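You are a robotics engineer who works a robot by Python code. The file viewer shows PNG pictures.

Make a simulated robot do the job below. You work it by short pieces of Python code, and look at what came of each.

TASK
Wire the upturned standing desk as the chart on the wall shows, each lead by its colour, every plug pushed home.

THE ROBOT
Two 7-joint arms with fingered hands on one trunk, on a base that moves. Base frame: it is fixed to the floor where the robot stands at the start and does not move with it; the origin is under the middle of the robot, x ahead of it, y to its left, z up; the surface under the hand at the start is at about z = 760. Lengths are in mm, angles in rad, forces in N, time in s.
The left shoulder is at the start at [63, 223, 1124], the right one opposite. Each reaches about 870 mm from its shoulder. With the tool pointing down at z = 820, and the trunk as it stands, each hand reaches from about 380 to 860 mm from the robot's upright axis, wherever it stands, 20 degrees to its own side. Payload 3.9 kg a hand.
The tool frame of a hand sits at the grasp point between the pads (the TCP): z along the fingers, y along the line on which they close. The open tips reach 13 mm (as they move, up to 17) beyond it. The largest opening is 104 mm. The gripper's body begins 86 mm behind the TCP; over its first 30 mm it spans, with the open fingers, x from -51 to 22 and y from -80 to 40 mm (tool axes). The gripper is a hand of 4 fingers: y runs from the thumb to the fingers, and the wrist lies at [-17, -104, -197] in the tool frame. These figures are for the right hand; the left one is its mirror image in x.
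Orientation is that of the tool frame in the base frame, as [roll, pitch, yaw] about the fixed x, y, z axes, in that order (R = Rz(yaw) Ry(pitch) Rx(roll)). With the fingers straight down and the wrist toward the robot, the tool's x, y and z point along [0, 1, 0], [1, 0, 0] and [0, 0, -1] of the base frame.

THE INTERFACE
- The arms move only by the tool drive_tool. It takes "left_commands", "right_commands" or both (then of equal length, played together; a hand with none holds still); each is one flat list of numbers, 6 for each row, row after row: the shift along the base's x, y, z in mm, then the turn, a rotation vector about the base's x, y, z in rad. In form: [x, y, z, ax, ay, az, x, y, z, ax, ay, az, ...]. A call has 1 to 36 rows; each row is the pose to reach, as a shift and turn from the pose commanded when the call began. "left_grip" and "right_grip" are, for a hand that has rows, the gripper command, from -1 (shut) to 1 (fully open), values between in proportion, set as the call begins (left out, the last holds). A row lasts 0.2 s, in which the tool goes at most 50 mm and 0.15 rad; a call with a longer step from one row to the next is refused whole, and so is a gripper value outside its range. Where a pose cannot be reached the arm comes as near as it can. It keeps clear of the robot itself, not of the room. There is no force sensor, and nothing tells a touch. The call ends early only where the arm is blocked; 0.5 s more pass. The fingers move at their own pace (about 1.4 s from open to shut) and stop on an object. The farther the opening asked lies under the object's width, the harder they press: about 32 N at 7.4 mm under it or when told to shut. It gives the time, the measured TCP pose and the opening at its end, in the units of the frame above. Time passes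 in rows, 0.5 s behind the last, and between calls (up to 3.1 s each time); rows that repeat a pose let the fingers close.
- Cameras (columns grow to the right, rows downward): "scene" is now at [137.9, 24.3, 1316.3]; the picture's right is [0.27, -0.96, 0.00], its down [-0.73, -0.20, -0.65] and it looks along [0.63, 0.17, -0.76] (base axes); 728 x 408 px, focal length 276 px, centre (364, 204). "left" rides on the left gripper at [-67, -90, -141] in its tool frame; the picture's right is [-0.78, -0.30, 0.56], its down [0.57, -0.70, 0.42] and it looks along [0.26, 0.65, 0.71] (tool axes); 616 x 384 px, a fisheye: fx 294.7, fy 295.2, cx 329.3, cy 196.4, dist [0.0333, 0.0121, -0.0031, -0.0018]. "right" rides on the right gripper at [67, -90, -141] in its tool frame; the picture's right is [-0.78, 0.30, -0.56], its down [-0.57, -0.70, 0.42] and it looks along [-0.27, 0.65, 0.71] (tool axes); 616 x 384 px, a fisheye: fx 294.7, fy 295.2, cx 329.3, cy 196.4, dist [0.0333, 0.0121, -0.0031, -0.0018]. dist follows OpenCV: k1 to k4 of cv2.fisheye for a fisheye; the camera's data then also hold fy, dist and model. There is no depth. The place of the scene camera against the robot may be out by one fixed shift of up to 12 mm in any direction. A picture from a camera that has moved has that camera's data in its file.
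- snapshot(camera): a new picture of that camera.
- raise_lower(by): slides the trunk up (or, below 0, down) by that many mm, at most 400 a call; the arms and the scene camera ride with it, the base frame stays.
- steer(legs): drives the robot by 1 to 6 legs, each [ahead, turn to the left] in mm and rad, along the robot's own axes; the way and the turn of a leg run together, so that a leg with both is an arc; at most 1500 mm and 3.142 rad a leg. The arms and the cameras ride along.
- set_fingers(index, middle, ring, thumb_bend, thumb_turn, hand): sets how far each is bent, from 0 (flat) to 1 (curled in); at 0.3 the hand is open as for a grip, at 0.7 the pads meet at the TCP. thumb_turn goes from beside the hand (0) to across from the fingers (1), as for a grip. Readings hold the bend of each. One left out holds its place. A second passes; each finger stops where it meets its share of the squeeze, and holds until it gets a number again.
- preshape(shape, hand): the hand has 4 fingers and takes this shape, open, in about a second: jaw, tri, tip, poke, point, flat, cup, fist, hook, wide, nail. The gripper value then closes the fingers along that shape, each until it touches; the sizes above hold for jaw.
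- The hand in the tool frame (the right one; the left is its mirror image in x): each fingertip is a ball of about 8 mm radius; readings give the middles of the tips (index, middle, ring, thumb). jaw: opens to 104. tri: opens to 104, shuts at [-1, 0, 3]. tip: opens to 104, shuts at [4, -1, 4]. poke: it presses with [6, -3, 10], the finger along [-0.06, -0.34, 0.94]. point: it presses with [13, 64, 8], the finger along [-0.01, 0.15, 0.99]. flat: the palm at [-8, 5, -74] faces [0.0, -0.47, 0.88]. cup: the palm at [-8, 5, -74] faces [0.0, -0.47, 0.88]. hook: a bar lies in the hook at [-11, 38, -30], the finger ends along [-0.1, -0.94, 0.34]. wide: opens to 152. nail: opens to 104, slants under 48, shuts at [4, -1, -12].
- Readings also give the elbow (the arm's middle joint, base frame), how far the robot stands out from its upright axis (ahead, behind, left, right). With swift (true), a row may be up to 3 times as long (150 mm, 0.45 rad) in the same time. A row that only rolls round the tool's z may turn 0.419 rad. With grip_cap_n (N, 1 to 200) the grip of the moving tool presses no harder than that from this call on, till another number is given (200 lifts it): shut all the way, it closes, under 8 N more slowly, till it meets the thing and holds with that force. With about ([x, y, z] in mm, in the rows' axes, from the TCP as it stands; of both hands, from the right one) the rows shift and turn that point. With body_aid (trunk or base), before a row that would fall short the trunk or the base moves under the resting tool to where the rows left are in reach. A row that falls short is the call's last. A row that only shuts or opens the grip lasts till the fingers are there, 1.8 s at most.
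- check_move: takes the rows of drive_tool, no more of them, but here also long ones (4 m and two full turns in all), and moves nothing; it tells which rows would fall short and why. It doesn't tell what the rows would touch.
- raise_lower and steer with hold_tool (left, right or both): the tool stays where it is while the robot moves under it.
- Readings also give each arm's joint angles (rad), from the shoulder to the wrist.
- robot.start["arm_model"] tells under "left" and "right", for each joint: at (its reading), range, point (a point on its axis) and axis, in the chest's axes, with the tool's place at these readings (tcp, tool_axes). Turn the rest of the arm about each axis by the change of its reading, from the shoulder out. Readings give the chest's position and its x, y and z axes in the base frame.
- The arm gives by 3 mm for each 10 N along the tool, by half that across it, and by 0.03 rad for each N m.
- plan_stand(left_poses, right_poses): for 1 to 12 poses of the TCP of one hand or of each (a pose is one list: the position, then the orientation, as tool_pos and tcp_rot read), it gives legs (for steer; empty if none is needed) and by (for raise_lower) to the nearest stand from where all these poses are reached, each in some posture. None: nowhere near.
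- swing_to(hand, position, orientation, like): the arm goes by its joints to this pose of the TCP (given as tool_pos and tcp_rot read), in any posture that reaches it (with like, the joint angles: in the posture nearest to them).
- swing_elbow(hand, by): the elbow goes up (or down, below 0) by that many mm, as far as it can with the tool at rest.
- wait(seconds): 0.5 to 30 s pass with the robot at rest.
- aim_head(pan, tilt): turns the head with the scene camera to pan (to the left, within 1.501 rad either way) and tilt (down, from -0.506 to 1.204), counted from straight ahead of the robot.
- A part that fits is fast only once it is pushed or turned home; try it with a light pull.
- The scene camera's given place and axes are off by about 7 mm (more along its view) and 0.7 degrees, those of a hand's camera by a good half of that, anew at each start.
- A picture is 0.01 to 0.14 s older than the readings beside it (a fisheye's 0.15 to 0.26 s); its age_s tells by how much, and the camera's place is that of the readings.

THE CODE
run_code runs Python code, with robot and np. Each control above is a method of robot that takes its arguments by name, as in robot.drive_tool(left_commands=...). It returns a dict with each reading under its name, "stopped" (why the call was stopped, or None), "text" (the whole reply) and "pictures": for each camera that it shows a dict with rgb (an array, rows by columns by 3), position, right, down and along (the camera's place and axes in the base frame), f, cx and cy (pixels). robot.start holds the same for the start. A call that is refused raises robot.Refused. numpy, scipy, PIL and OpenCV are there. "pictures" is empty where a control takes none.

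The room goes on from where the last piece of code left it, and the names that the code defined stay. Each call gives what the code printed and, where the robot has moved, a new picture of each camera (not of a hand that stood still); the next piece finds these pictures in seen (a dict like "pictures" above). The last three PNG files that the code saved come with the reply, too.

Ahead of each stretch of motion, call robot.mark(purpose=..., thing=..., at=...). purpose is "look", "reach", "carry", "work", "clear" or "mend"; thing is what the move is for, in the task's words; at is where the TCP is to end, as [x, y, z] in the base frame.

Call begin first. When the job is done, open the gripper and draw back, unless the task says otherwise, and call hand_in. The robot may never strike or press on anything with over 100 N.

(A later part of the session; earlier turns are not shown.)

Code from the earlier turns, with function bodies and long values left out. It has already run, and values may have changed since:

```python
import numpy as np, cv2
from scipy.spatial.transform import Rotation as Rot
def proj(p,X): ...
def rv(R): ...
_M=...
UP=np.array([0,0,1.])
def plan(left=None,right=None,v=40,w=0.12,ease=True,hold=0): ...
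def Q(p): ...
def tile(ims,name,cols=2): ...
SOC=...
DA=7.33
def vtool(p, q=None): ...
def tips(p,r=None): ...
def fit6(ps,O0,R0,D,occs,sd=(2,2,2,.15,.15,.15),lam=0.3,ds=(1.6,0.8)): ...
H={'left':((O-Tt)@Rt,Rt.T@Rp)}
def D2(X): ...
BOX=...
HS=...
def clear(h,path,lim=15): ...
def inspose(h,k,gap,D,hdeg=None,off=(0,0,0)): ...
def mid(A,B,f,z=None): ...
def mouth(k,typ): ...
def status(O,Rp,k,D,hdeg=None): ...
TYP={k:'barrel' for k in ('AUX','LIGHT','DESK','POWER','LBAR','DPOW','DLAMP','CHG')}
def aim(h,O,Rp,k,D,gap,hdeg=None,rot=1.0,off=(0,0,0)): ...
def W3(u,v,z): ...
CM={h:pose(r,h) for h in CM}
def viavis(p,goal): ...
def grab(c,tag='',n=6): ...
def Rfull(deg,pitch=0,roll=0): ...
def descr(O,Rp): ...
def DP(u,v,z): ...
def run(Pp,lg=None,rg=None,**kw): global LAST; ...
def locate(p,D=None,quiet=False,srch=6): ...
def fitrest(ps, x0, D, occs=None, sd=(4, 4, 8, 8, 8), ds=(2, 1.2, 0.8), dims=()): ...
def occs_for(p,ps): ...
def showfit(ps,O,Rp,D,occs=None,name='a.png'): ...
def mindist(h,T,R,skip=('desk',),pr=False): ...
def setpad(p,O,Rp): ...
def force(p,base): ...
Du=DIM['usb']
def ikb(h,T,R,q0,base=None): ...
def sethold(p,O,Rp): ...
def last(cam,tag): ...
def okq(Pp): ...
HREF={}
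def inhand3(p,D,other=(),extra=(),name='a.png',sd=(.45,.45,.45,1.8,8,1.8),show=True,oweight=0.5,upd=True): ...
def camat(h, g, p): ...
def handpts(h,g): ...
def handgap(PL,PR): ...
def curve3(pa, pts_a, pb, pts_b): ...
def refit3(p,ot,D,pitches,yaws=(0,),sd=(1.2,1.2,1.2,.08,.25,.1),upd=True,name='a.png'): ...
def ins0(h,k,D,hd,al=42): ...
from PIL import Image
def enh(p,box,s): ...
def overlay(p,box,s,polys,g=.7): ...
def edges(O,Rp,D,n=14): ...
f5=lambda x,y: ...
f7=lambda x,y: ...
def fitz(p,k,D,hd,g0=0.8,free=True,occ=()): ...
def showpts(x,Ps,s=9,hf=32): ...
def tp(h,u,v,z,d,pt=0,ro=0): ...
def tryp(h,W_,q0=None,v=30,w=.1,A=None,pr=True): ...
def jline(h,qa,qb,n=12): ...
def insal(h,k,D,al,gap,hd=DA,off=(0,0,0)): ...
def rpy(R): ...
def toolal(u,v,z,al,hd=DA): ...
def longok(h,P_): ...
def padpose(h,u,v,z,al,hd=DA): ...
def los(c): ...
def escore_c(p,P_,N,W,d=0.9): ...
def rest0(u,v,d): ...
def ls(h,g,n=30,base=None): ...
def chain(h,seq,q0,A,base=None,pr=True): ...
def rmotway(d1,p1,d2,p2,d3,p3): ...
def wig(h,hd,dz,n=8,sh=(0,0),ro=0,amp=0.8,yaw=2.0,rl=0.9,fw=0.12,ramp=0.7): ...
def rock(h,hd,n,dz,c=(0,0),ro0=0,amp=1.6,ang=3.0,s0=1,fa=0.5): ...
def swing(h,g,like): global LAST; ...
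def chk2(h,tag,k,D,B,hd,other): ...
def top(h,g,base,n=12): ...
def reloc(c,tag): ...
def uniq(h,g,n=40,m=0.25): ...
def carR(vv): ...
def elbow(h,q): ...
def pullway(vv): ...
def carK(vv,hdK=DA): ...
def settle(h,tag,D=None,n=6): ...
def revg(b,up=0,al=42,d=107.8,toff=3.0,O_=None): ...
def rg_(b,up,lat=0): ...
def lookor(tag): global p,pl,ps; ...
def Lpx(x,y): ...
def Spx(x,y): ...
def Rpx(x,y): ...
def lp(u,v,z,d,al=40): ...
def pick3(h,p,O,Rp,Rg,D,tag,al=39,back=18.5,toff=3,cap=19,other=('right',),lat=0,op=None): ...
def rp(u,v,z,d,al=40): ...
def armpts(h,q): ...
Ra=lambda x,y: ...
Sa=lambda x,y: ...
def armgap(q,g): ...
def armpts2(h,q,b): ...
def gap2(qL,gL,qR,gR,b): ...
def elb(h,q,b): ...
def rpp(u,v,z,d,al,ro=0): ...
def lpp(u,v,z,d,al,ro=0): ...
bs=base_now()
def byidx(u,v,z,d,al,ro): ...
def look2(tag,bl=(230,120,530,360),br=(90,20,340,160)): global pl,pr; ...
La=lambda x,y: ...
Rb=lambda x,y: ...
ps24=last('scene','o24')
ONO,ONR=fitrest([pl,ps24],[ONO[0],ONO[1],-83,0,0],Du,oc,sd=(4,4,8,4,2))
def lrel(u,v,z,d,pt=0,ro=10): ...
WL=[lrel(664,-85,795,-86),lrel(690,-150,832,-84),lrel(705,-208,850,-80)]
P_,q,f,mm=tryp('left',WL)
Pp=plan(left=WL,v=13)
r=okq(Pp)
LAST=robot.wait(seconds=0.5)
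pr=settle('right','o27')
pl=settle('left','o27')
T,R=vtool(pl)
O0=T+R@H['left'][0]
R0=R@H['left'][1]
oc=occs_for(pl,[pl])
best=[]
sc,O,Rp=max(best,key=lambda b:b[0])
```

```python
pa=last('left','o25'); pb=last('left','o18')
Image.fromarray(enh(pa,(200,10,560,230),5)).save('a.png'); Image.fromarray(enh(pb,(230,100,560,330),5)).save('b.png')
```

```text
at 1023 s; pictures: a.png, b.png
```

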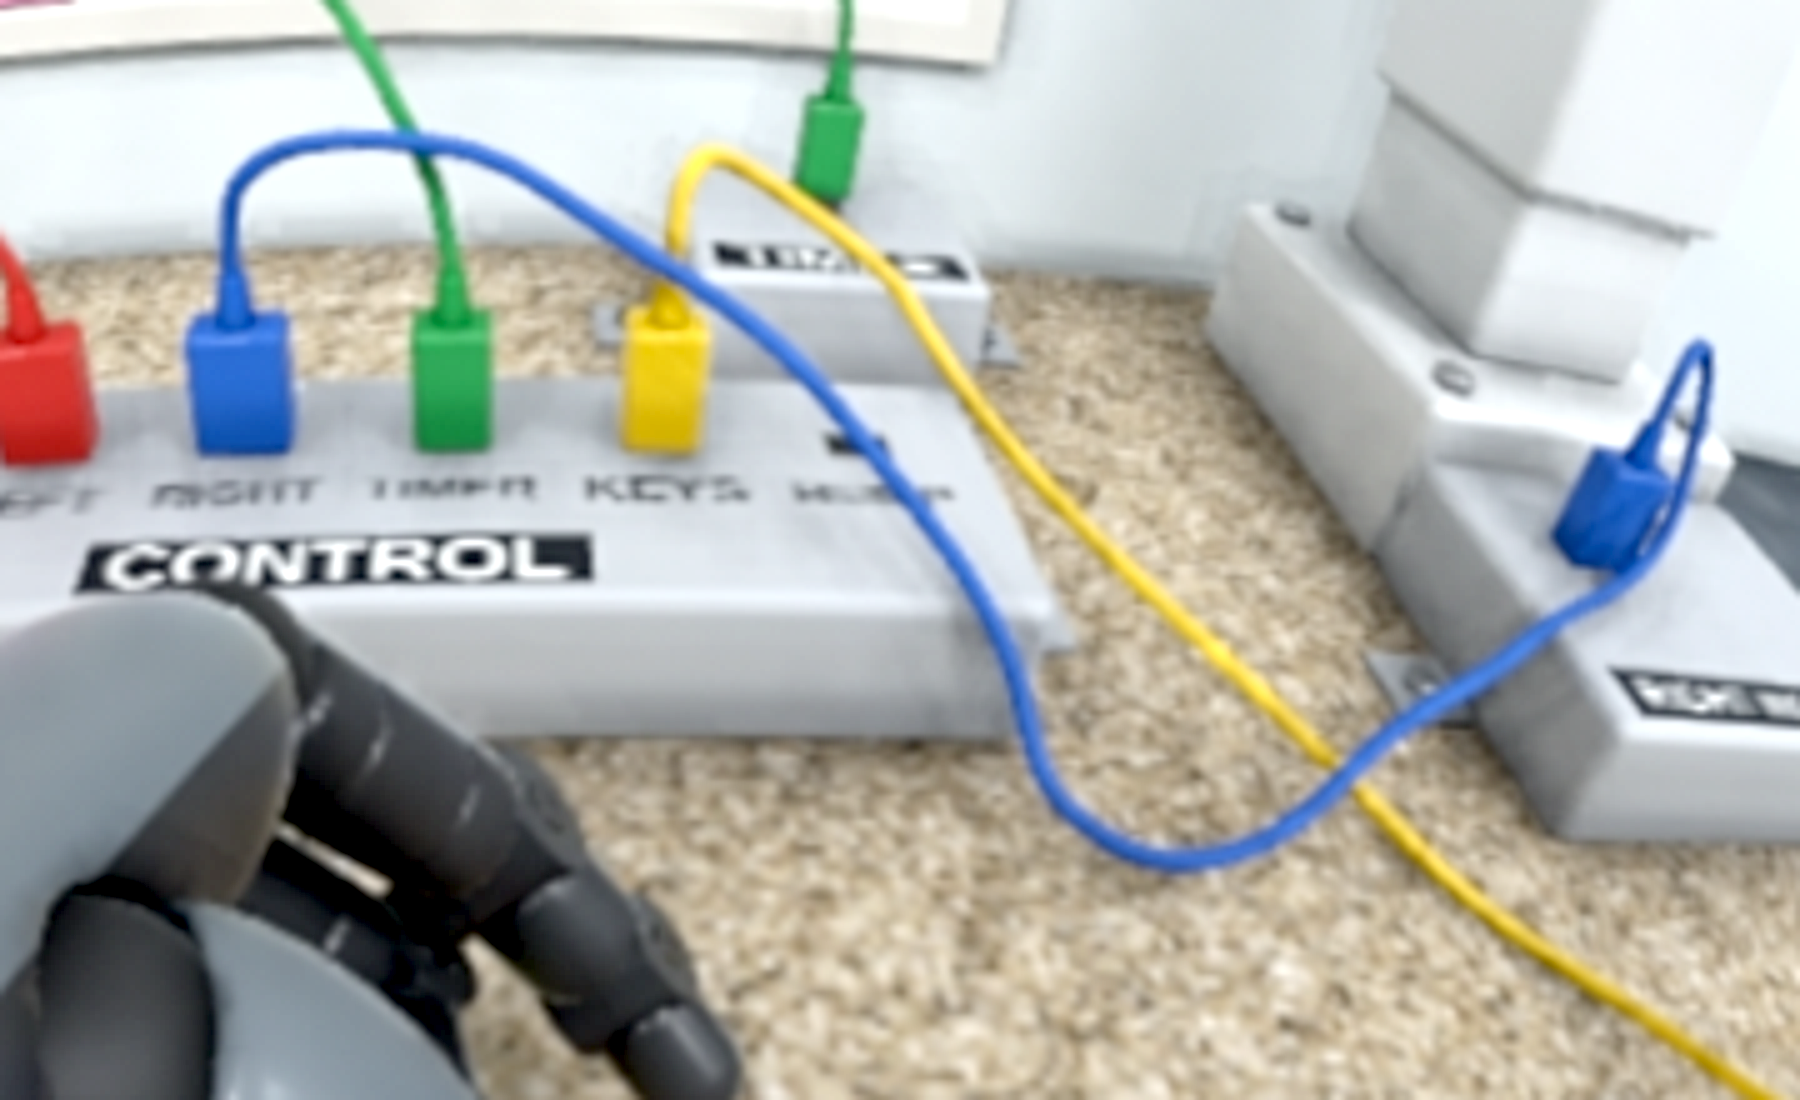

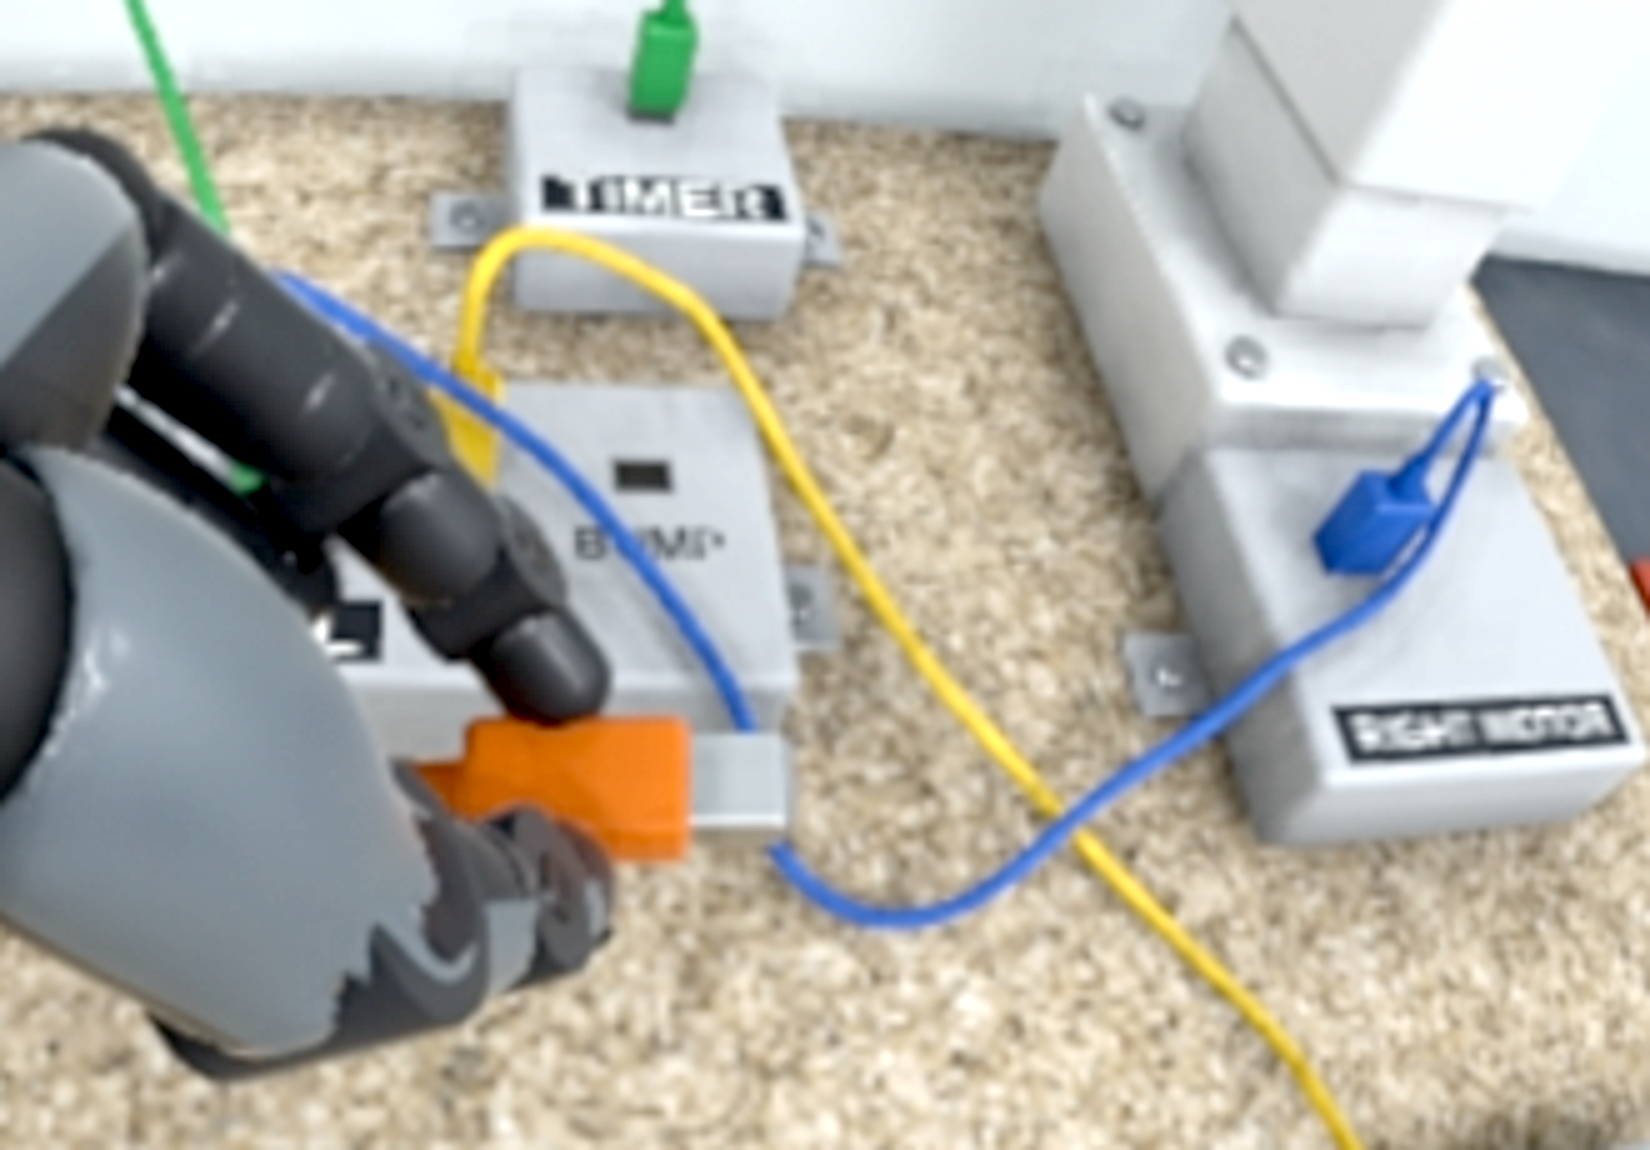

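```python
A_=lambda x,y: np.array([200+x/5-.4,10+y/5-.4]); B_=lambda x,y: np.array([230+x/5-.4,100+y/5-.4])
bl=curve3(pb,[B_(*x) for x in [(290,282),(420,362),(550,465),(660,590),(745,720),(800,875),(900,918),(1060,832),(1280,665)]],pa,[A_(*x) for x in [(400,140),(500,162),(600,222),(700,285),(800,370),(900,490),(1000,640),(1050,790),(1170,862),(1300,820),(1400,730),(1600,600)]])
ye=curve3(pb,[B_(*x) for x in [(480,285),(540,237),(620,258),(700,310),(790,470),(920,660),(1050,805),(1200,965),(1330,1120)]],pa,[A_(*x) for x in [(678,240),(690,170),(725,153),(800,195),(890,275),(970,400),(1100,540),(1330,760),(1480,910),(1790,1100)]])
for hd_ in (7.3,-5):
    g=ins0('left','BUMP',Du,hd_,39); X,r=handpts('left',g); names=list(HS)+['tcp']
    C=np.array([DP(*c) for c in bl+ye]); d=np.linalg.norm(X[:,None]-C[None],axis=2)-r[:,None]
    print(hd_,[(names[i],D2(X[i]).round().tolist(),round(d[i].min())) for i in range(len(X)) if d[i].min()<25]); clear('left',[g],15)
```

```text
[287.6 156. ] [831.7 -26.4 860.4] t 0.9 0.4
[313.6 172. ] [823.3 -51.8 848.1] t 2.3 0.4
[339.6 192.6] [810.5 -77.6 833.7] t 3.8 0.2
[361.6 217.6] [ 795.7 -101.4  812.9] t 5.0 0.7
[378.6 243.6] [ 778.6 -121.7  790.2] t 6.1 0.5
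[389.6 274.6] [ 748.  -132.4  778.7] t 7.3 0.2
[409.6 283.2] [ 737.6 -152.3  778.9] t 8.2 0.6
[441.6 266. ] [ 751.  -188.1  789.1] t 9.6 0.4
[485.6 232.6] [ 787.9 -253.5  795.1] t 10.7 0.4
[325.6 156.6] [845.9 -63.7 847.4] t 0.5 0.0
[337.6 147. ] [855.  -75.6 852.9] t 2.2 0.4
[353.6 151.2] [864.3 -94.6 839.4] t 3.2 0.5
[369.6 161.6] [ 870.4 -117.1  818.6] t 4.2 0.2
[387.6 193.6] [ 839.3 -138.4  798.9] t 5.3 0.7
[413.6 231.6] [ 793.7 -163.6  789.8] t 6.3 0.2
[439.6 260.6] [ 763.6 -194.2  776.1] t 7.1 0.6
[469.6 292.6] [ 726.2 -227.7  766.9] t 8.1 0.0
[495.6 323.6] [ 683.  -237.4  786.5] t 8.7 1.7
7.3 [('thMCP', [786.0, -66.0, 852.0], 19), ('thIP', [811.0, -77.0, 832.0], -8), ('tcp', [833.0, -103.0, 832.0], 18)]
clear left [(9.6, ('thIP', 'plug KEYS'), 0)]
-5 [('thMCP', [795.0, -56.0, 852.0], 15), ('thIP', [817.0, -72.0, 832.0], -1), ('tcp', [833.0, -102.0, 832.0], 18)]
clear left [(2.6, ('thIP', 'plug KEYS'), 0)]
at 1023 s; pictures: none, as the robot has not moved
```

```python
sc,O,Rp=[b for b in best if abs(descr(b[1],b[2])[2]-15.7)<2][0]
sethold(pl,O,Rp); setpad(pl,O,Rp); HREF['left']=H['left']
hd=DA; gB=inspose('left','BUMP',45,Du,hd); gB=(gB[0]+W3(2,0,0),gB[1])
def cand(): 
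    yield [tp('left',725,-180,890,-115,10,10),tp('left',770,-140,900,-160,35,5),gB]
    yield [tp('left',725,-180,890,-105,25,10),tp('left',770,-140,900,-140,65,5),gB]
    yield [tp('left',720,-170,890,-125,5,10),tp('left',740,-130,900,-173,30,0),gB]
for W_ in cand():
    P_,q,f,mm=tryp('left',W_); clear('left',P_,20); print(gap2(q,gB,np.array(LAST['right_joint angles']),CM['right'],bs),elbow('left',q))
```

```text
O [ 720.46 -115.34  850.88] desk [ 699.86 -206.32  850.88] dir -94.4 pitch(nose down) -0.6 roll -4.3
O [ 721.29 -115.47  850.63] desk [ 700.67 -206.55  850.63] dir -92.5 pitch(nose down) 0.3 roll 15.8
O [ 721.9  -115.62  850.04] desk [ 701.25 -206.78  850.04] dir -92.2 pitch(nose down) 0.8 roll 32.9
O [ 720.22 -115.3   851.46] desk [ 699.63 -206.25  851.46] dir -94.8 pitch(nose down) -1.2 roll -3.9
O [ 721.21 -115.46  850.76] desk [ 700.59 -206.53  850.76] dir -92.7 pitch(nose down) 0.1 roll 15.6
O [ 721.89 -115.71  849.97] desk [ 701.23 -206.86  849.97] dir -93.3 pitch(nose down) -0.3 roll 31.3
PAD [[-19.66  13.53   1.82]
 [-16.9  -13.12   6.65]]
25 fail [] margin 0.67 worst 136 [ 0.75  0.57 -1.33  1.23 -0.65 -0.92  1.35]
clear left []
147 [ 583.  300. 1089.]
22 fail [] margin 0.53 worst 136 [ 0.89  0.61 -1.55  1.25 -0.53 -0.99  1.47]
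clear left []
172 [ 604.  290. 1121.]
27 fail [] margin 0.67 worst 136 [ 0.74  0.57 -1.33  1.23 -0.65 -0.92  1.34]
clear left []
147 [ 582.  300. 1089.]
at 1023 s; pictures: none, as the robot has not moved
```

```python
W_=[tp('left',725,-180,890,-110,15,10),tp('left',770,-140,900,-152,48,5),gB]
Pp=plan(left=W_,v=30,w=.11); r=okq(Pp); print(len(Pp['left']),r); assert r is True
robot.mark(purpose='carry',thing='the orange plug to CONTROL BUMP',at=[float(x) for x in inspose('left','BUMP',0,Du,hd)[0]])
run(Pp); LAST=robot.wait(seconds=0.5)
pl=settle('left','b1',Du); ps=locate(grab('scene','b1',10),quiet=True); pr=locate(grab('right','b1',6),quiet=True)
T,R=vtool(pl); O=T+R@H['left'][0]; Rp=R@H['left'][1]
print([proj(Q(x),O).round() for x in (ps,pr)])
showfit([pl,ps],O,Rp,Du,occs_for(pl,[pl,ps])); tile([enh(pr,(70,0,560,160),3)],'b.png',1)
```

```text
21 True
left pos [838.4   4.2 875.4] err [-0.66  0.11 -1.42] rot err mrad [-2.  4. -2.] open 5.6 idx [-7.3 11.   6. ] thumb [  5.9 -12.6   3.5] elbow [550.2, 370.6, 1102.2] q [0.806, 0.59, -1.417, 1.237, -0.597, -0.944, 1.396] chest z 1264.9
locate left 39 med px 0.13 {} dev [ 0.9 -1.1  0.8  0.9  0.6  1. ] sd [0.15 0.2  0.24]
vis-cmd (u,v,z) [-0.95  0.26  1.84] rot mrad [-2.9  8.3 -2.3]
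[array([314., 178.]), array([518., -12.])]
at 1028 s; pictures: scene, left, a.png, b.png
```

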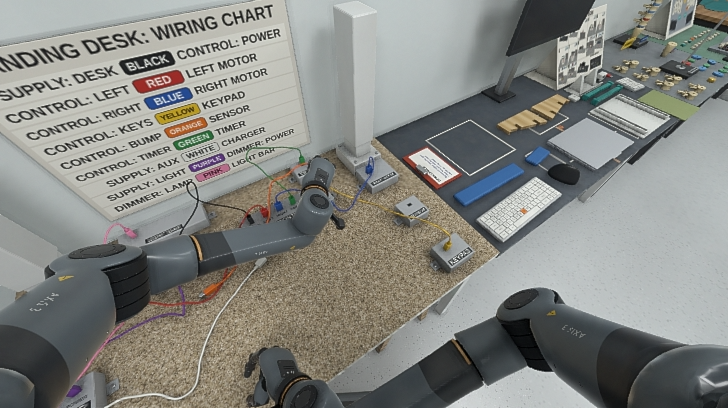

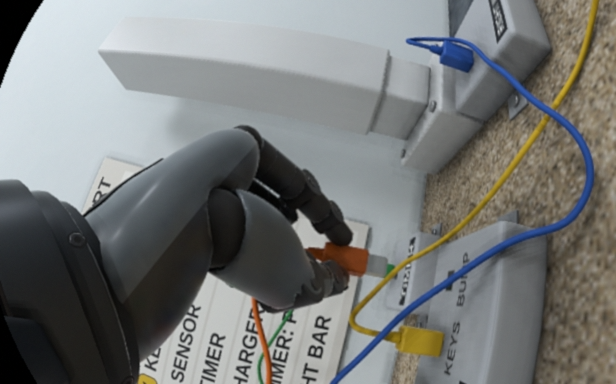

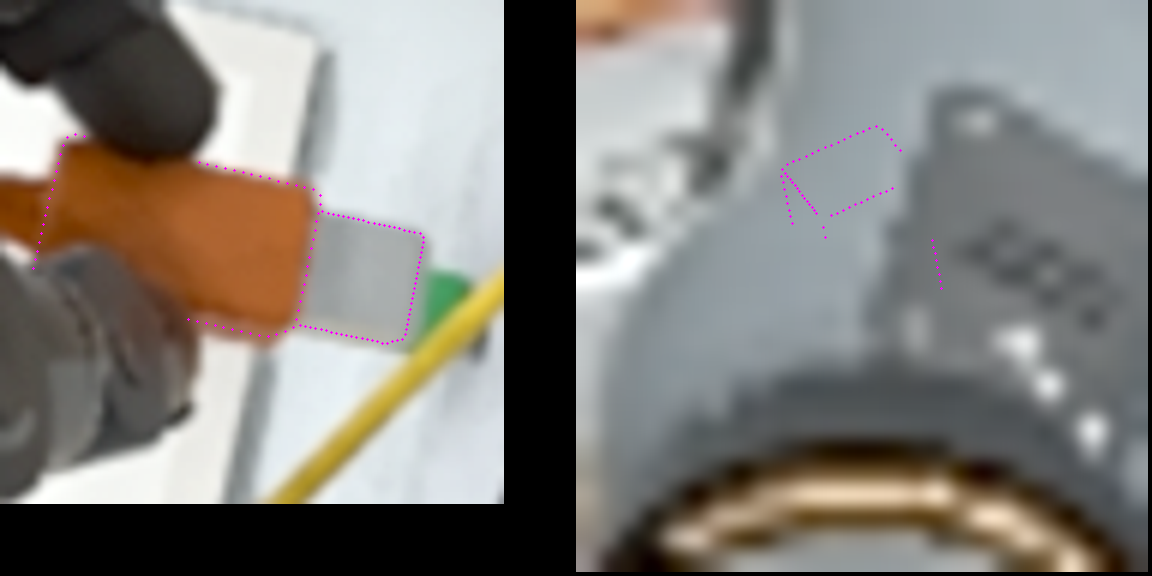

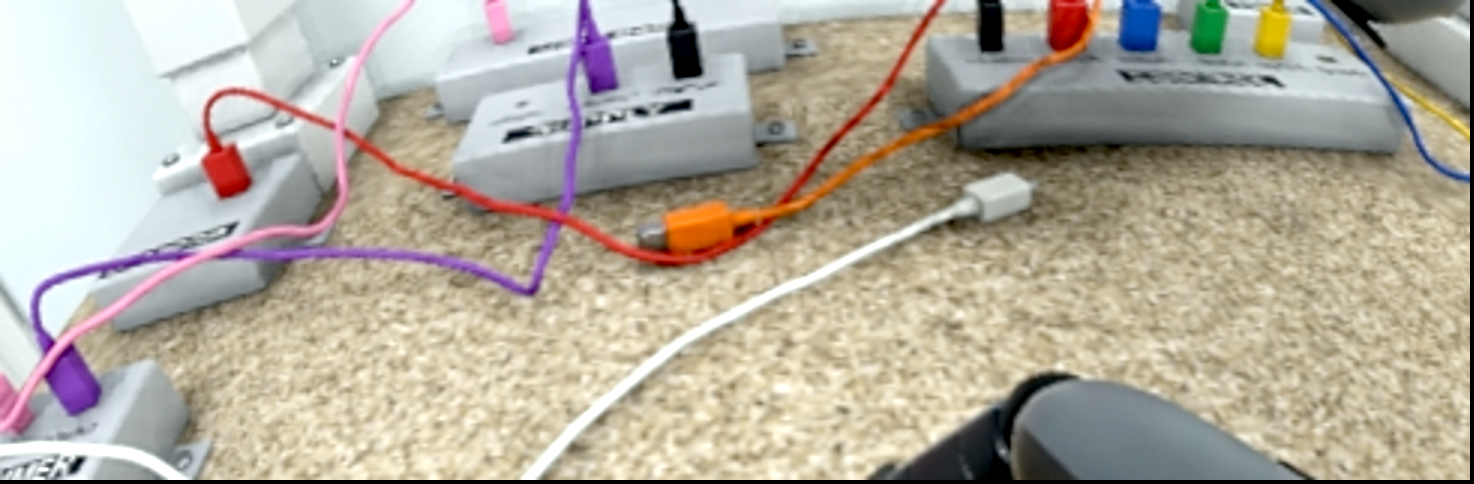

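```python
gIn=inspose('left','BUMP',6,Du,hd); Xs,rs=handpts('left',gIn); rs=np.minimum(rs,55); rs[-1]=0; X=SOC['BUMP']+UP*16
ftl=np.array(LAST['left_fingertips']); qR=np.array(LAST['right_joint angles']); qLn=np.array(LAST['left_joint angles'])
res=[]
for u in (560,620,680):
  for v in (-150,-200,-250):
    for z in (860,900):
      for d in (70,90,110):
        for al in (55,75):
          g=rpp(u,v,z,d,al); c=camat('right',g,pr); uv=proj(c,X)
          if not(60<uv[0]<330 and 30<uv[1]<330 and (uv[1]<110 or uv[0]<290)): continue
          dv=D2(c['position'])-D2(X); ang=np.degrees(np.arctan2(-dv[1],-dv[0])); L=los(c['position'])
          if L<3: continue
          q,ok=ikb('right',*g,qR); rg=_M['right'][5]; mm=min((q-rg[:,0]).min(),(rg[:,1]-q).min())
          if not ok or mm<0.25: continue
          gp=gap2(qLn,gIn,q,g,bs); md=mindist('right',*g)[0]
          if gp>40 and md>25: res.append((round(np.linalg.norm(dv)),round(ang),round(L),gp,(u,v,z,d,al),uv.round().tolist(),q.round(1).tolist()))
res.sort(key=lambda r:r[0]/np.sin(np.radians(r[1]+20))**2)
for r in res[:12]: print(r)
```

```text
(366, 39, 18, 88, (680, -200, 860, 90, 75), [289.0, 178.0], [0.8, 0.4, -1.3, 0.5, -0.2, 1.0, 2.6])
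(414, 45, 14, 123, (680, -250, 900, 90, 75), [285.0, 210.0], [0.9, 0.5, -1.4, 0.4, -0.1, 1.1, 2.6])
(379, 40, 15, 127, (680, -250, 860, 90, 55), [225.0, 174.0], [1.0, 0.7, -1.6, 0.8, -0.1, 0.7, 2.5])
(402, 40, 13, 123, (680, -250, 900, 90, 55), [242.0, 192.0], [1.1, 0.8, -1.7, 1.0, 0.0, 0.6, 2.5])
(417, 39, 17, 145, (620, -250, 860, 110, 55), [289.0, 106.0], [1.0, 0.6, -1.8, 0.6, -0.0, 1.1, 2.3])
(354, 32, 16, 86, (680, -200, 860, 90, 55), [259.0, 162.0], [1.0, 0.7, -1.6, 1.0, -0.1, 0.5, 2.5])
(379, 32, 7, 81, (680, -200, 900, 90, 55), [275.0, 183.0], [1.1, 0.8, -1.7, 1.2, 0.0, 0.5, 2.5])
(391, 33, 18, 96, (620, -200, 860, 110, 55), [320.0, 102.0], [1.0, 0.7, -1.8, 0.9, -0.0, 0.9, 2.3])
(454, 39, 18, 152, (620, -250, 900, 90, 75), [288.0, 179.0], [0.7, 0.8, -1.2, 0.9, -0.3, 1.0, 2.7])
(395, 33, 10, 124, (680, -250, 900, 70, 55), [208.0, 237.0], [0.9, 0.9, -1.5, 1.3, -0.2, 0.2, 2.7])
(421, 34, 19, 146, (620, -250, 860, 90, 55), [234.0, 142.0], [0.8, 0.9, -1.4, 1.1, -0.2, 0.6, 2.5])
(441, 34, 17, 153, (620, -250, 900, 90, 55), [249.0, 161.0], [0.9, 1.0, -1.6, 1.2, -0.1, 0.6, 2.5])
at 1028 s; pictures: none, as the robot has not moved
```

```python
gV=rpp(675,-225,868,90,62)
WR=[rpp(480,120,860,88,42),rpp(520,-90,900,88,50),rpp(600,-200,900,90,58),gV]
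PR,qr,f,mm=tryp('right',WR); BOX['yarch']=(460,545,-302,-272,798,885); clear('right',PR,30); del BOX['yarch']
g1=viavis(pl,inspose('left','BUMP',11,Du,hd)); gm=(g1[0]+W3(4,0,18),g1[1])
Pp=plan(left=[gm,g1],right=WR,v=40); r=okq(Pp); print(len(Pp['left']),r,handgap(Pp['left'],Pp['right'])); assert r is True
robot.mark(purpose='look',thing='the orange plug over CONTROL BUMP, from the side',at=[float(x) for x in gV[0]])
run(Pp); LAST=robot.wait(seconds=0.5)
pl=settle('left','b2',Du); pr=settle('right','b2')
O,Rp=refit3(pl,[pr],Du,(-12,0,12),sd=(1.2,1.2,1.5,.2,.25,.1)); status(O,Rp,'BUMP',Du,hd)
```

```text
22 fail [] margin 0.36 worst 112 [ 0.94  0.69 -1.6   0.85  0.03  0.72  2.49]
clear right [(25.8, ('palm2', 'yarch'), 15), (27.6, ('wrist', 'yarch'), 21), (29.7, ('ringDIP', 'yarch'), 17)]
17 True 26
left pos [838.6   4.1 841.4] err [0.54 0.4  0.42] rot err mrad [-2.  2.  6.] open 6.0 idx [-8.4 11.5  5.7] thumb [  5.2 -12.3   1.7] elbow [543.1, 351.1, 1089.4] q [0.796, 0.511, -1.468, 1.087, -0.66, -0.93, 1.503] chest z 1265.4
right pos [ 698.7 -143.2  866.6] err [ 0.59 -1.1   0.45] rot err mrad [ 2. -2. -3.] open 28.7 idx [ 8.9 21.5  4.1] thumb [  0.  -23.    2.6] elbow [289.0, -262.7, 1143.0] q [0.937, 0.702, -1.6, 0.859, 0.04, 0.719, 2.48] chest z 1265.4
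locate left 45 med px 0.19 {} dev [ 0.1 -0.3 -0.   0.6  0.3  2.7] sd [0.09 0.11 0.11]
vis-cmd (u,v,z) [-1.01 -0.08  2.19] rot mrad [-1.5  2.6  5.4]
locate right 168 med px 0.05 1 dev [ 0.4  0.   1.2 -0.1  0.6  1. ] sd [0.18 0.12 0.23]
vis-cmd (u,v,z) [-3.07  0.95  3.56] rot mrad [ 2.5 -2.2 -1.3]
53.2 [-6.  5.  2.] [array([-17.5,  14.2,   2.1]), array([-18.8, -13.3,   5.3])]
51.9 [-8.  9.  3.] [array([-17.3,  14.2,   2.4]), array([-19.2, -13.3,   4.7])]
50.8 [-1. -3.  1.] [array([-17.7,  14. ,   0.5]), array([-17.7, -13.1,   6. ])]
O [844.22   4.2  821.91] desk [ 837.86 -103.54  821.91] dir -11.1 pitch(nose down) 84.6 roll 155.0
tip - socket (u,v,z) [ 1.9  -0.58 11.78] tilt about (u,v,z) deg [-2.   -5.01  6.61]
at 1032 s; pictures: scene, right, left, a.png
```

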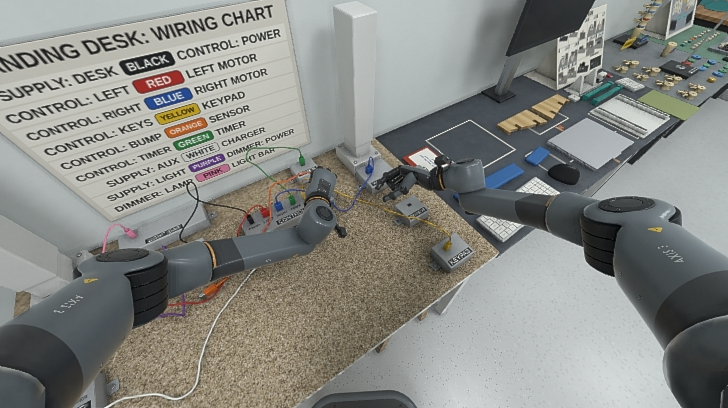

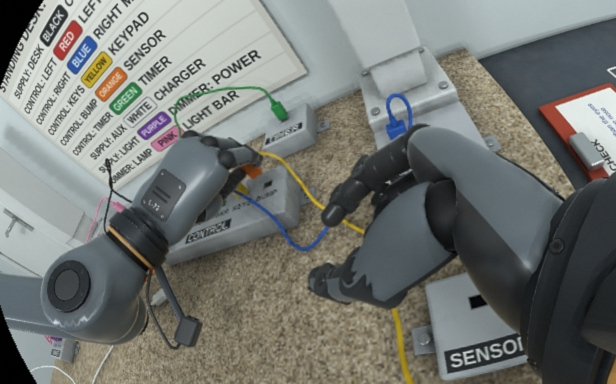

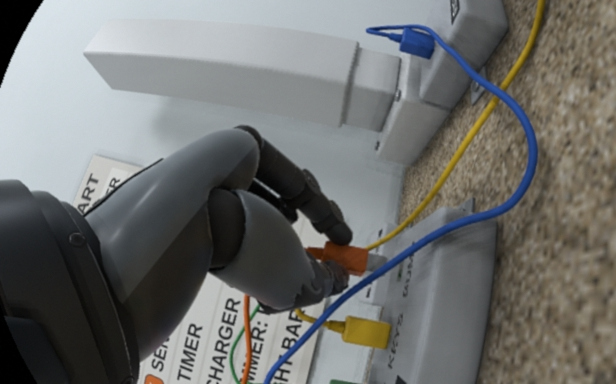

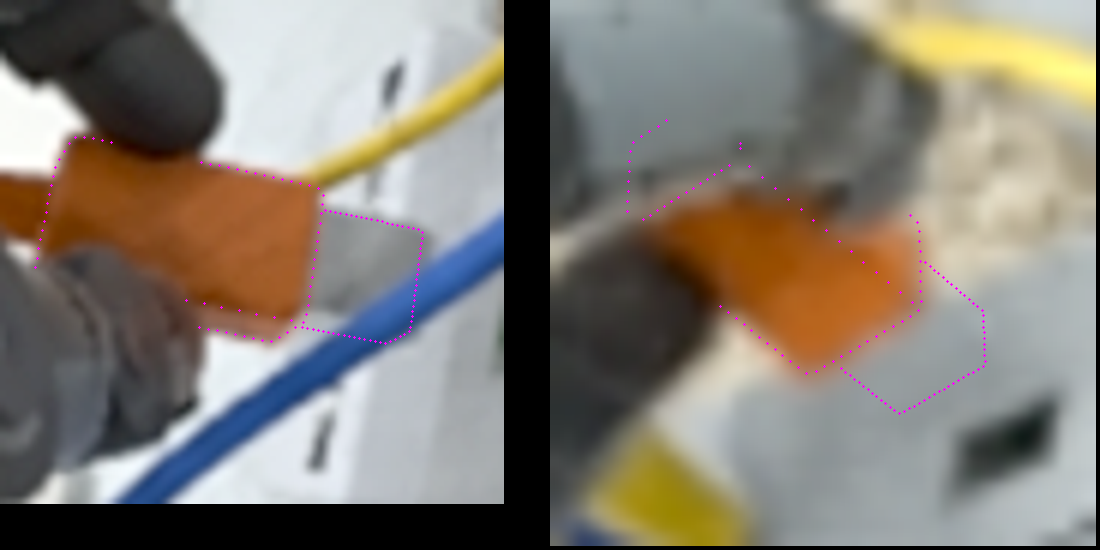

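```python
h='left'; HREF[h]=H[h]; setpad(pl,O,Rp)
O,Rp=inhand3(pl,Du,other=(pr,),sd=(.6,.6,.8,4,8,2),oweight=0.8); status(O,Rp,'BUMP',Du,hd)
g1=aim(h,O,Rp,'BUMP',Du,3.0,hd,rot=0.85)
print(D2(g1[0]-CM[h][0]),np.degrees(D2(rv(g1[1]@CM[h][1].T)))); clear(h,[g1],12)
robot.mark(purpose='carry',thing='the orange plug to CONTROL BUMP',at=[float(x) for x in g1[0]-UP*15])
run(plan(left=[g1],v=4,w=.04)); LAST=robot.wait(seconds=0.5)
HREF[h]=H[h]; setpad(pl,O,Rp)
pl=settle('left','b3',Du); pr=locate(grab('right','b3',10),quiet=True)
O,Rp=inhand3(pl,Du,other=(pr,),sd=(.5,.5,.7,3,6,2),oweight=0.8,extra=mouth('BUMP','usb')); status(O,Rp,'BUMP',Du,hd)
```

```text
PAD [[-17.46  14.19   2.1 ]
 [-18.78 -13.29   5.35]]
starts [(97.5, 0.2), (97.5, 0.3), (97.5, 0.1)] pivot shift [-0.05 -0.02 -0.06] turn [-1.07  0.13  0.33]
tip - socket (u,v,z) [ 2.02 -0.65 11.85] tilt about (u,v,z) deg [-2.37 -5.14  7.67]
[ 0.41  0.26 -8.36] [ 2.01  4.37 -6.52]
clear left []
left pos [839.5   4.  833.4] err [ 1.07 -0.    0.78] rot err mrad [-1. -0. -2.] open 5.9 idx [-7.6 10.1  5.5] thumb [  3.7 -13.2   3.4] elbow [548.0, 365.7, 1098.1] q [0.812, 0.579, -1.477, 1.121, -0.658, -0.761, 1.504] chest z 1265.4
PAD [[-17.33  14.23   2.42]
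 [-18.82 -13.3    5.15]]
locate left 53 med px 0.19 {} dev [-0.3 -1.1 -0.5  2.8  1.6  1.5] sd [0.09 0.1  0.1 ]
vis-cmd (u,v,z) [-1.14 -1.03  1.92] rot mrad [-3.1  1.9 -0.3]
starts [(92.3, -3.7), (92.3, -3.7), (92.3, -3.6)] pivot shift [ 0.44  0.08 -0.15] turn [-0.62 -3.71  3.04]
tip - socket (u,v,z) [-2.02 -2.76  2.06] tilt about (u,v,z) deg [-3.57  2.88  1.4 ]
at 1034 s; pictures: scene, left, a.png
```

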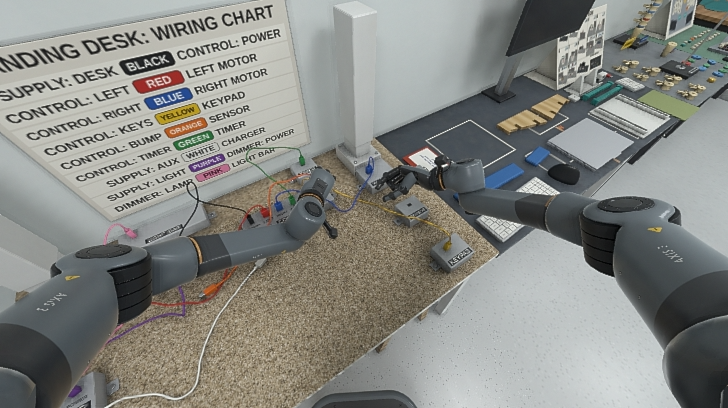

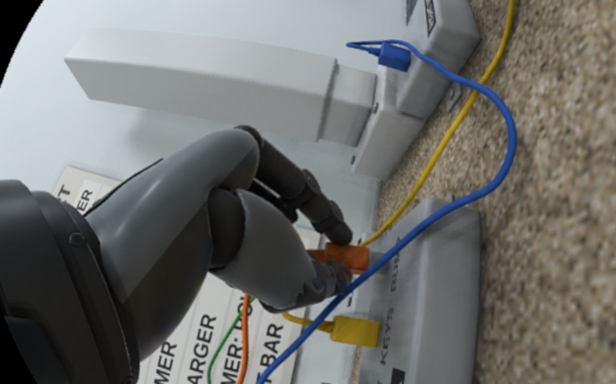

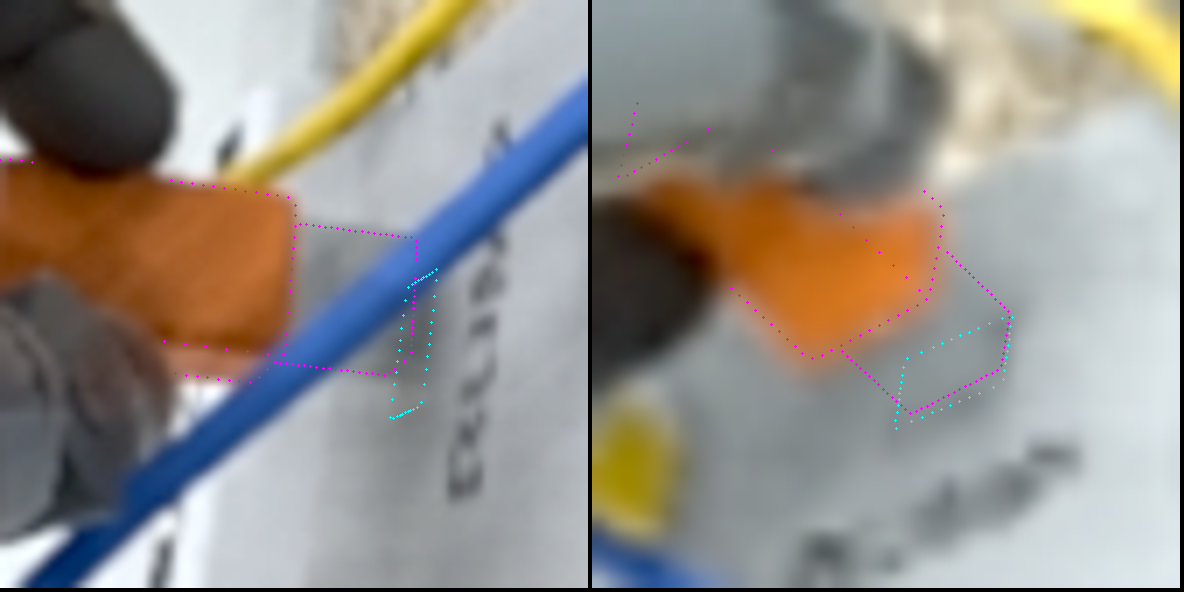

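```python
_=fitz(pl,'KEYS',Du,DA); _=fitz(last('left','b2'),'KEYS',Du,DA); _=fitz(pa,'KEYS',Du,DA); _=fitz(pa,'CTIMER',Du,DA)
def ov(x,k,O,Rp,D,hf=26,s=14,gam=1):
    q=Q(x); c=proj(q,SOC[k]+UP*6).round().astype(int); box=(c[0]-hf,c[1]-hf,c[0]+hf,c[1]+hf); im=enh(x,box,s).copy(); im2=im.copy()
    for X in mouth(k,TYP[k]): u=(proj(q,X)+.5-box[:2])*s; cv2.circle(im2,(int(u[0]),int(u[1])),1,(0,255,255),-1)
    return im,im2
a1,a2=ov(pl,'BUMP',O,Rp,Du,26,12); b1,b2=ov(pr,'BUMP',O,Rp,Du,16,20); tile([a1,b1,a2,b2],'a.png',2)
```

```text
b3 KEYS gap 0.22 side 0.26 lean 0.2 yaw 10.1
b2 KEYS gap 0.29 side 0.11 lean -0.0 yaw 7.9
o25 KEYS gap 0.79 side -0.26 lean -0.6 yaw 3.4
o25 CTIMER gap 0.05 side 0.25 lean 0.5 yaw 11.5
at 1034 s; pictures: a.png
```

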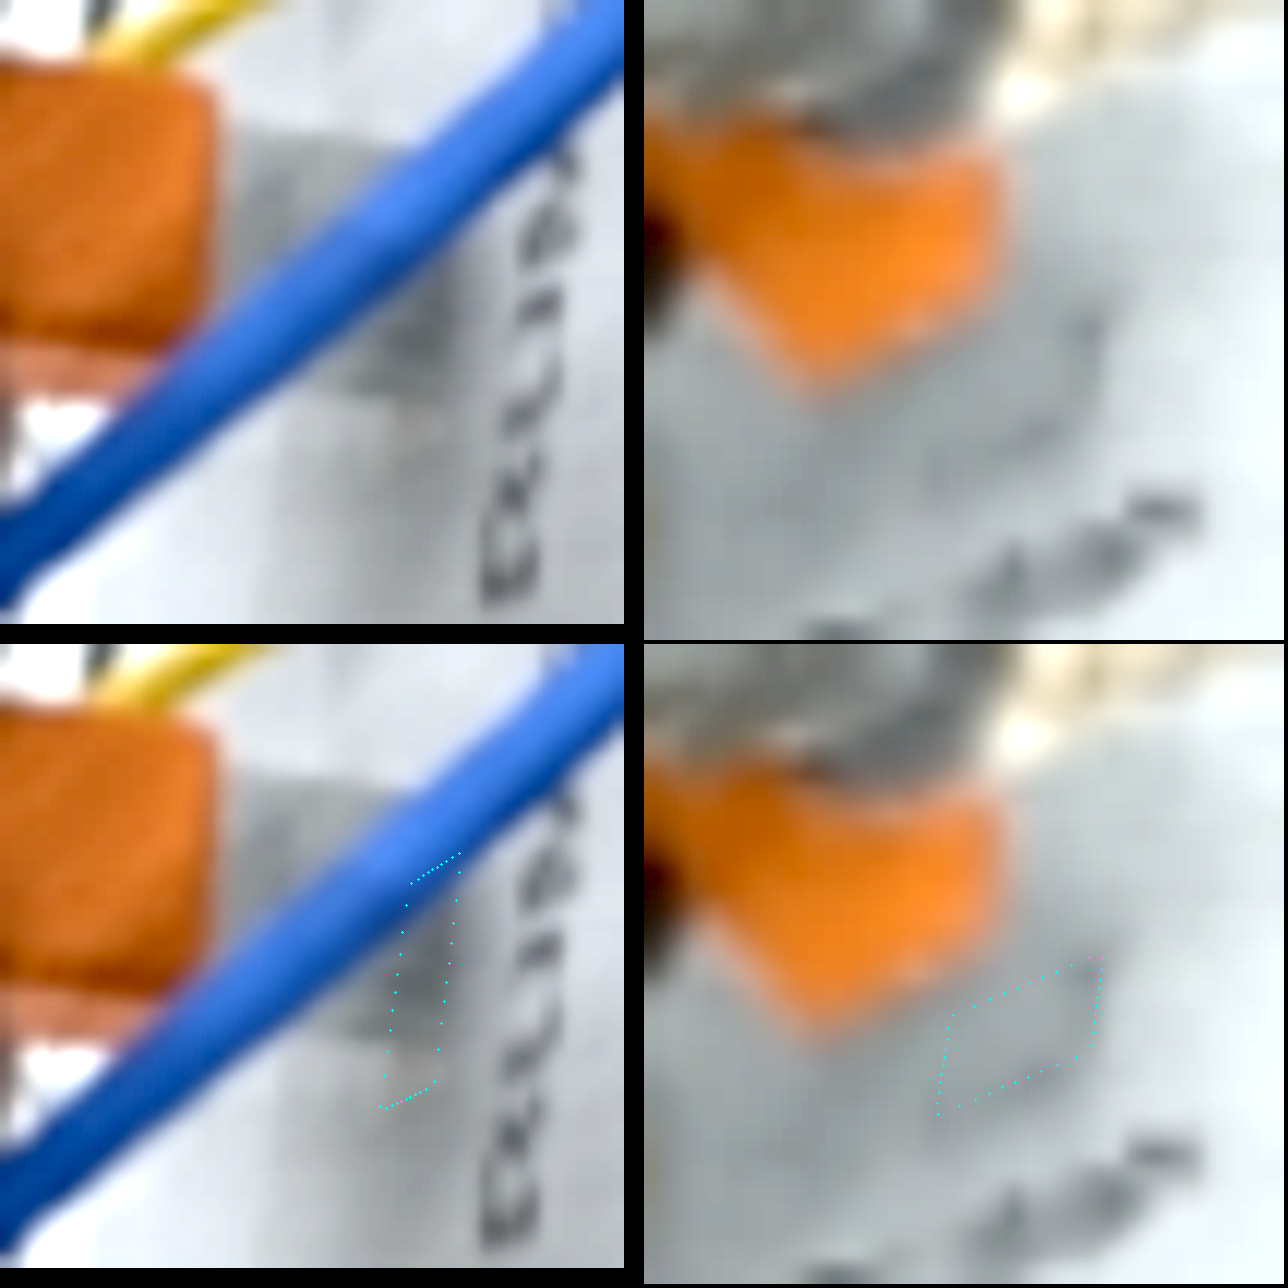

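```python
HREF[h]=H[h]; setpad(pl,O,Rp)
g1=aim(h,O,Rp,'BUMP',Du,2.0,hd,rot=0.7)
print(D2(g1[0]-CM[h][0]),np.degrees(D2(rv(g1[1]@CM[h][1].T))))
run({h:[mid(CM[h],g1,.5),g1,g1]}); LAST=robot.wait(seconds=0.5)
pl=settle('left','b4',Du); pr=locate(grab('right','b4',10),quiet=True)
O,Rp=inhand3(pl,Du,other=(pr,),sd=(.5,.5,.7,3,5,2),oweight=0.8,extra=mouth('BUMP','usb')); status(O,Rp,'BUMP',Du,hd)
```

```text
PAD [[-17.26  12.51   2.8 ]
 [-17.46 -13.36   5.09]]
[ 0.93  1.42 -0.08] [ 2.5  -2.02 -0.98]
left pos [838.7   5.7 831.7] err [-0.47  0.17 -0.84] rot err mrad [-6.  6.  1.] open 5.9 idx [-7.6 10.1  5.5] thumb [  3.7 -13.2   3.4] elbow [547.6, 364.6, 1103.9] q [0.819, 0.578, -1.491, 1.117, -0.649, -0.764, 1.456] chest z 1265.4
locate left 48 med px 0.17 {} dev [-0.5 -1.6  0.7  2.8  0.6  1.8] sd [0.09 0.1  0.1 ]
vis-cmd (u,v,z) [-0.2  -0.63  1.88] rot mrad [-1.9  7.1  3.3]
starts [(92.2, -0.6), (92.3, -0.6), (92.3, -0.7)] pivot shift [0.02 0.04 0.02] turn [-0.43 -0.65 -0.07]
tip - socket (u,v,z) [0.5  0.54 1.96] tilt about (u,v,z) deg [-0.93  1.81  1.05]
at 1036 s; pictures: scene, a.png
```

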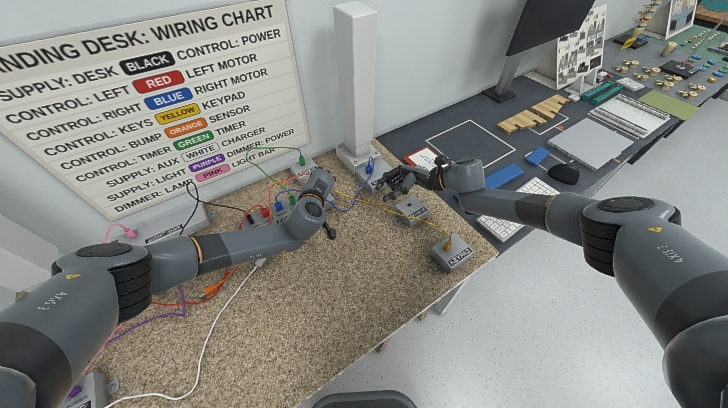

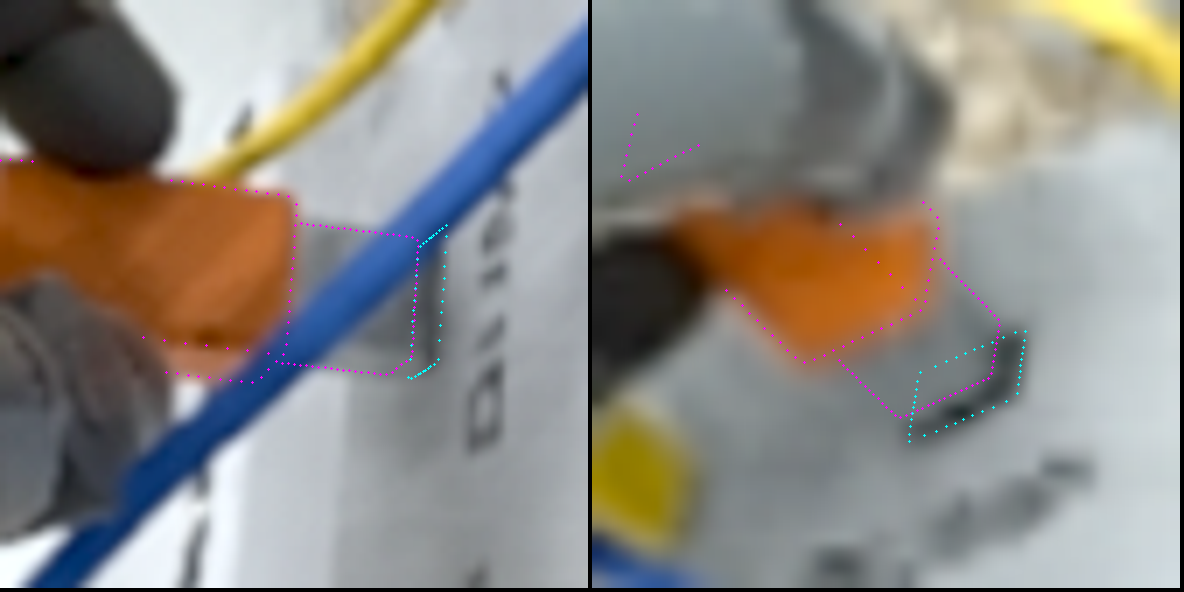

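```python
B=(-0.7,-0.7,1.9)
g1=aim(h,O,Rp,'BUMP',Du,1.0,hd,rot=0.5); g2=(g1[0]-UP*6,g1[1])
robot.mark(purpose='work',thing='push the orange plug into CONTROL BUMP',at=[float(x) for x in g2[0]-UP*7])
run({h:[g1,mid(g1,g2,.33),mid(g1,g2,.66),g2,g2]}); LAST=robot.wait(seconds=0.5)
HREF[h]=H[h]
pl=settle('left','b5',Du); F=force(pl,B); pr=locate(grab('right','b5',10),quiet=True)
O,Rp=inhand3(pl,Du,other=(pr,),sd=(.7,.5,.7,3,5,2),oweight=0.8,extra=mouth('BUMP','usb')); status(O,Rp,'BUMP',Du,hd)
```

```text
left pos [837.6   2.6 827.6] err [-0.67 -2.06  2.08] rot err mrad [-5. -2.  2.] open 5.3 idx [-7.6 10.1  5.5] thumb [  5.8 -12.7   1.9] elbow [548.1, 358.5, 1096.9] q [0.813, 0.559, -1.497, 1.086, -0.689, -0.768, 1.475] chest z 1266.4
locate left 44 med px 0.15 {} dev [ 0.5 -1.5  1.   1.6  0.5  2.2] sd [0.09 0.09 0.09]
vis-cmd (u,v,z) [-1.84 -2.02  3.15] rot mrad [-3.3  1.2  2.1]
give [-1.14 -1.32  1.25] force on hand (u,v,z) [-3. -9.  5.]
starts [(90.4, 5.0), (90.3, 4.1), (90.4, 5.0)] pivot shift [-1.4   0.05 -0.26] turn [ 0.18  4.96 -1.36]
tip - socket (u,v,z) [ 1.37 -0.77 -1.87] tilt about (u,v,z) deg [ 0.83 -4.39  0.29]
at 1038 s; pictures: scene, left, a.png
```

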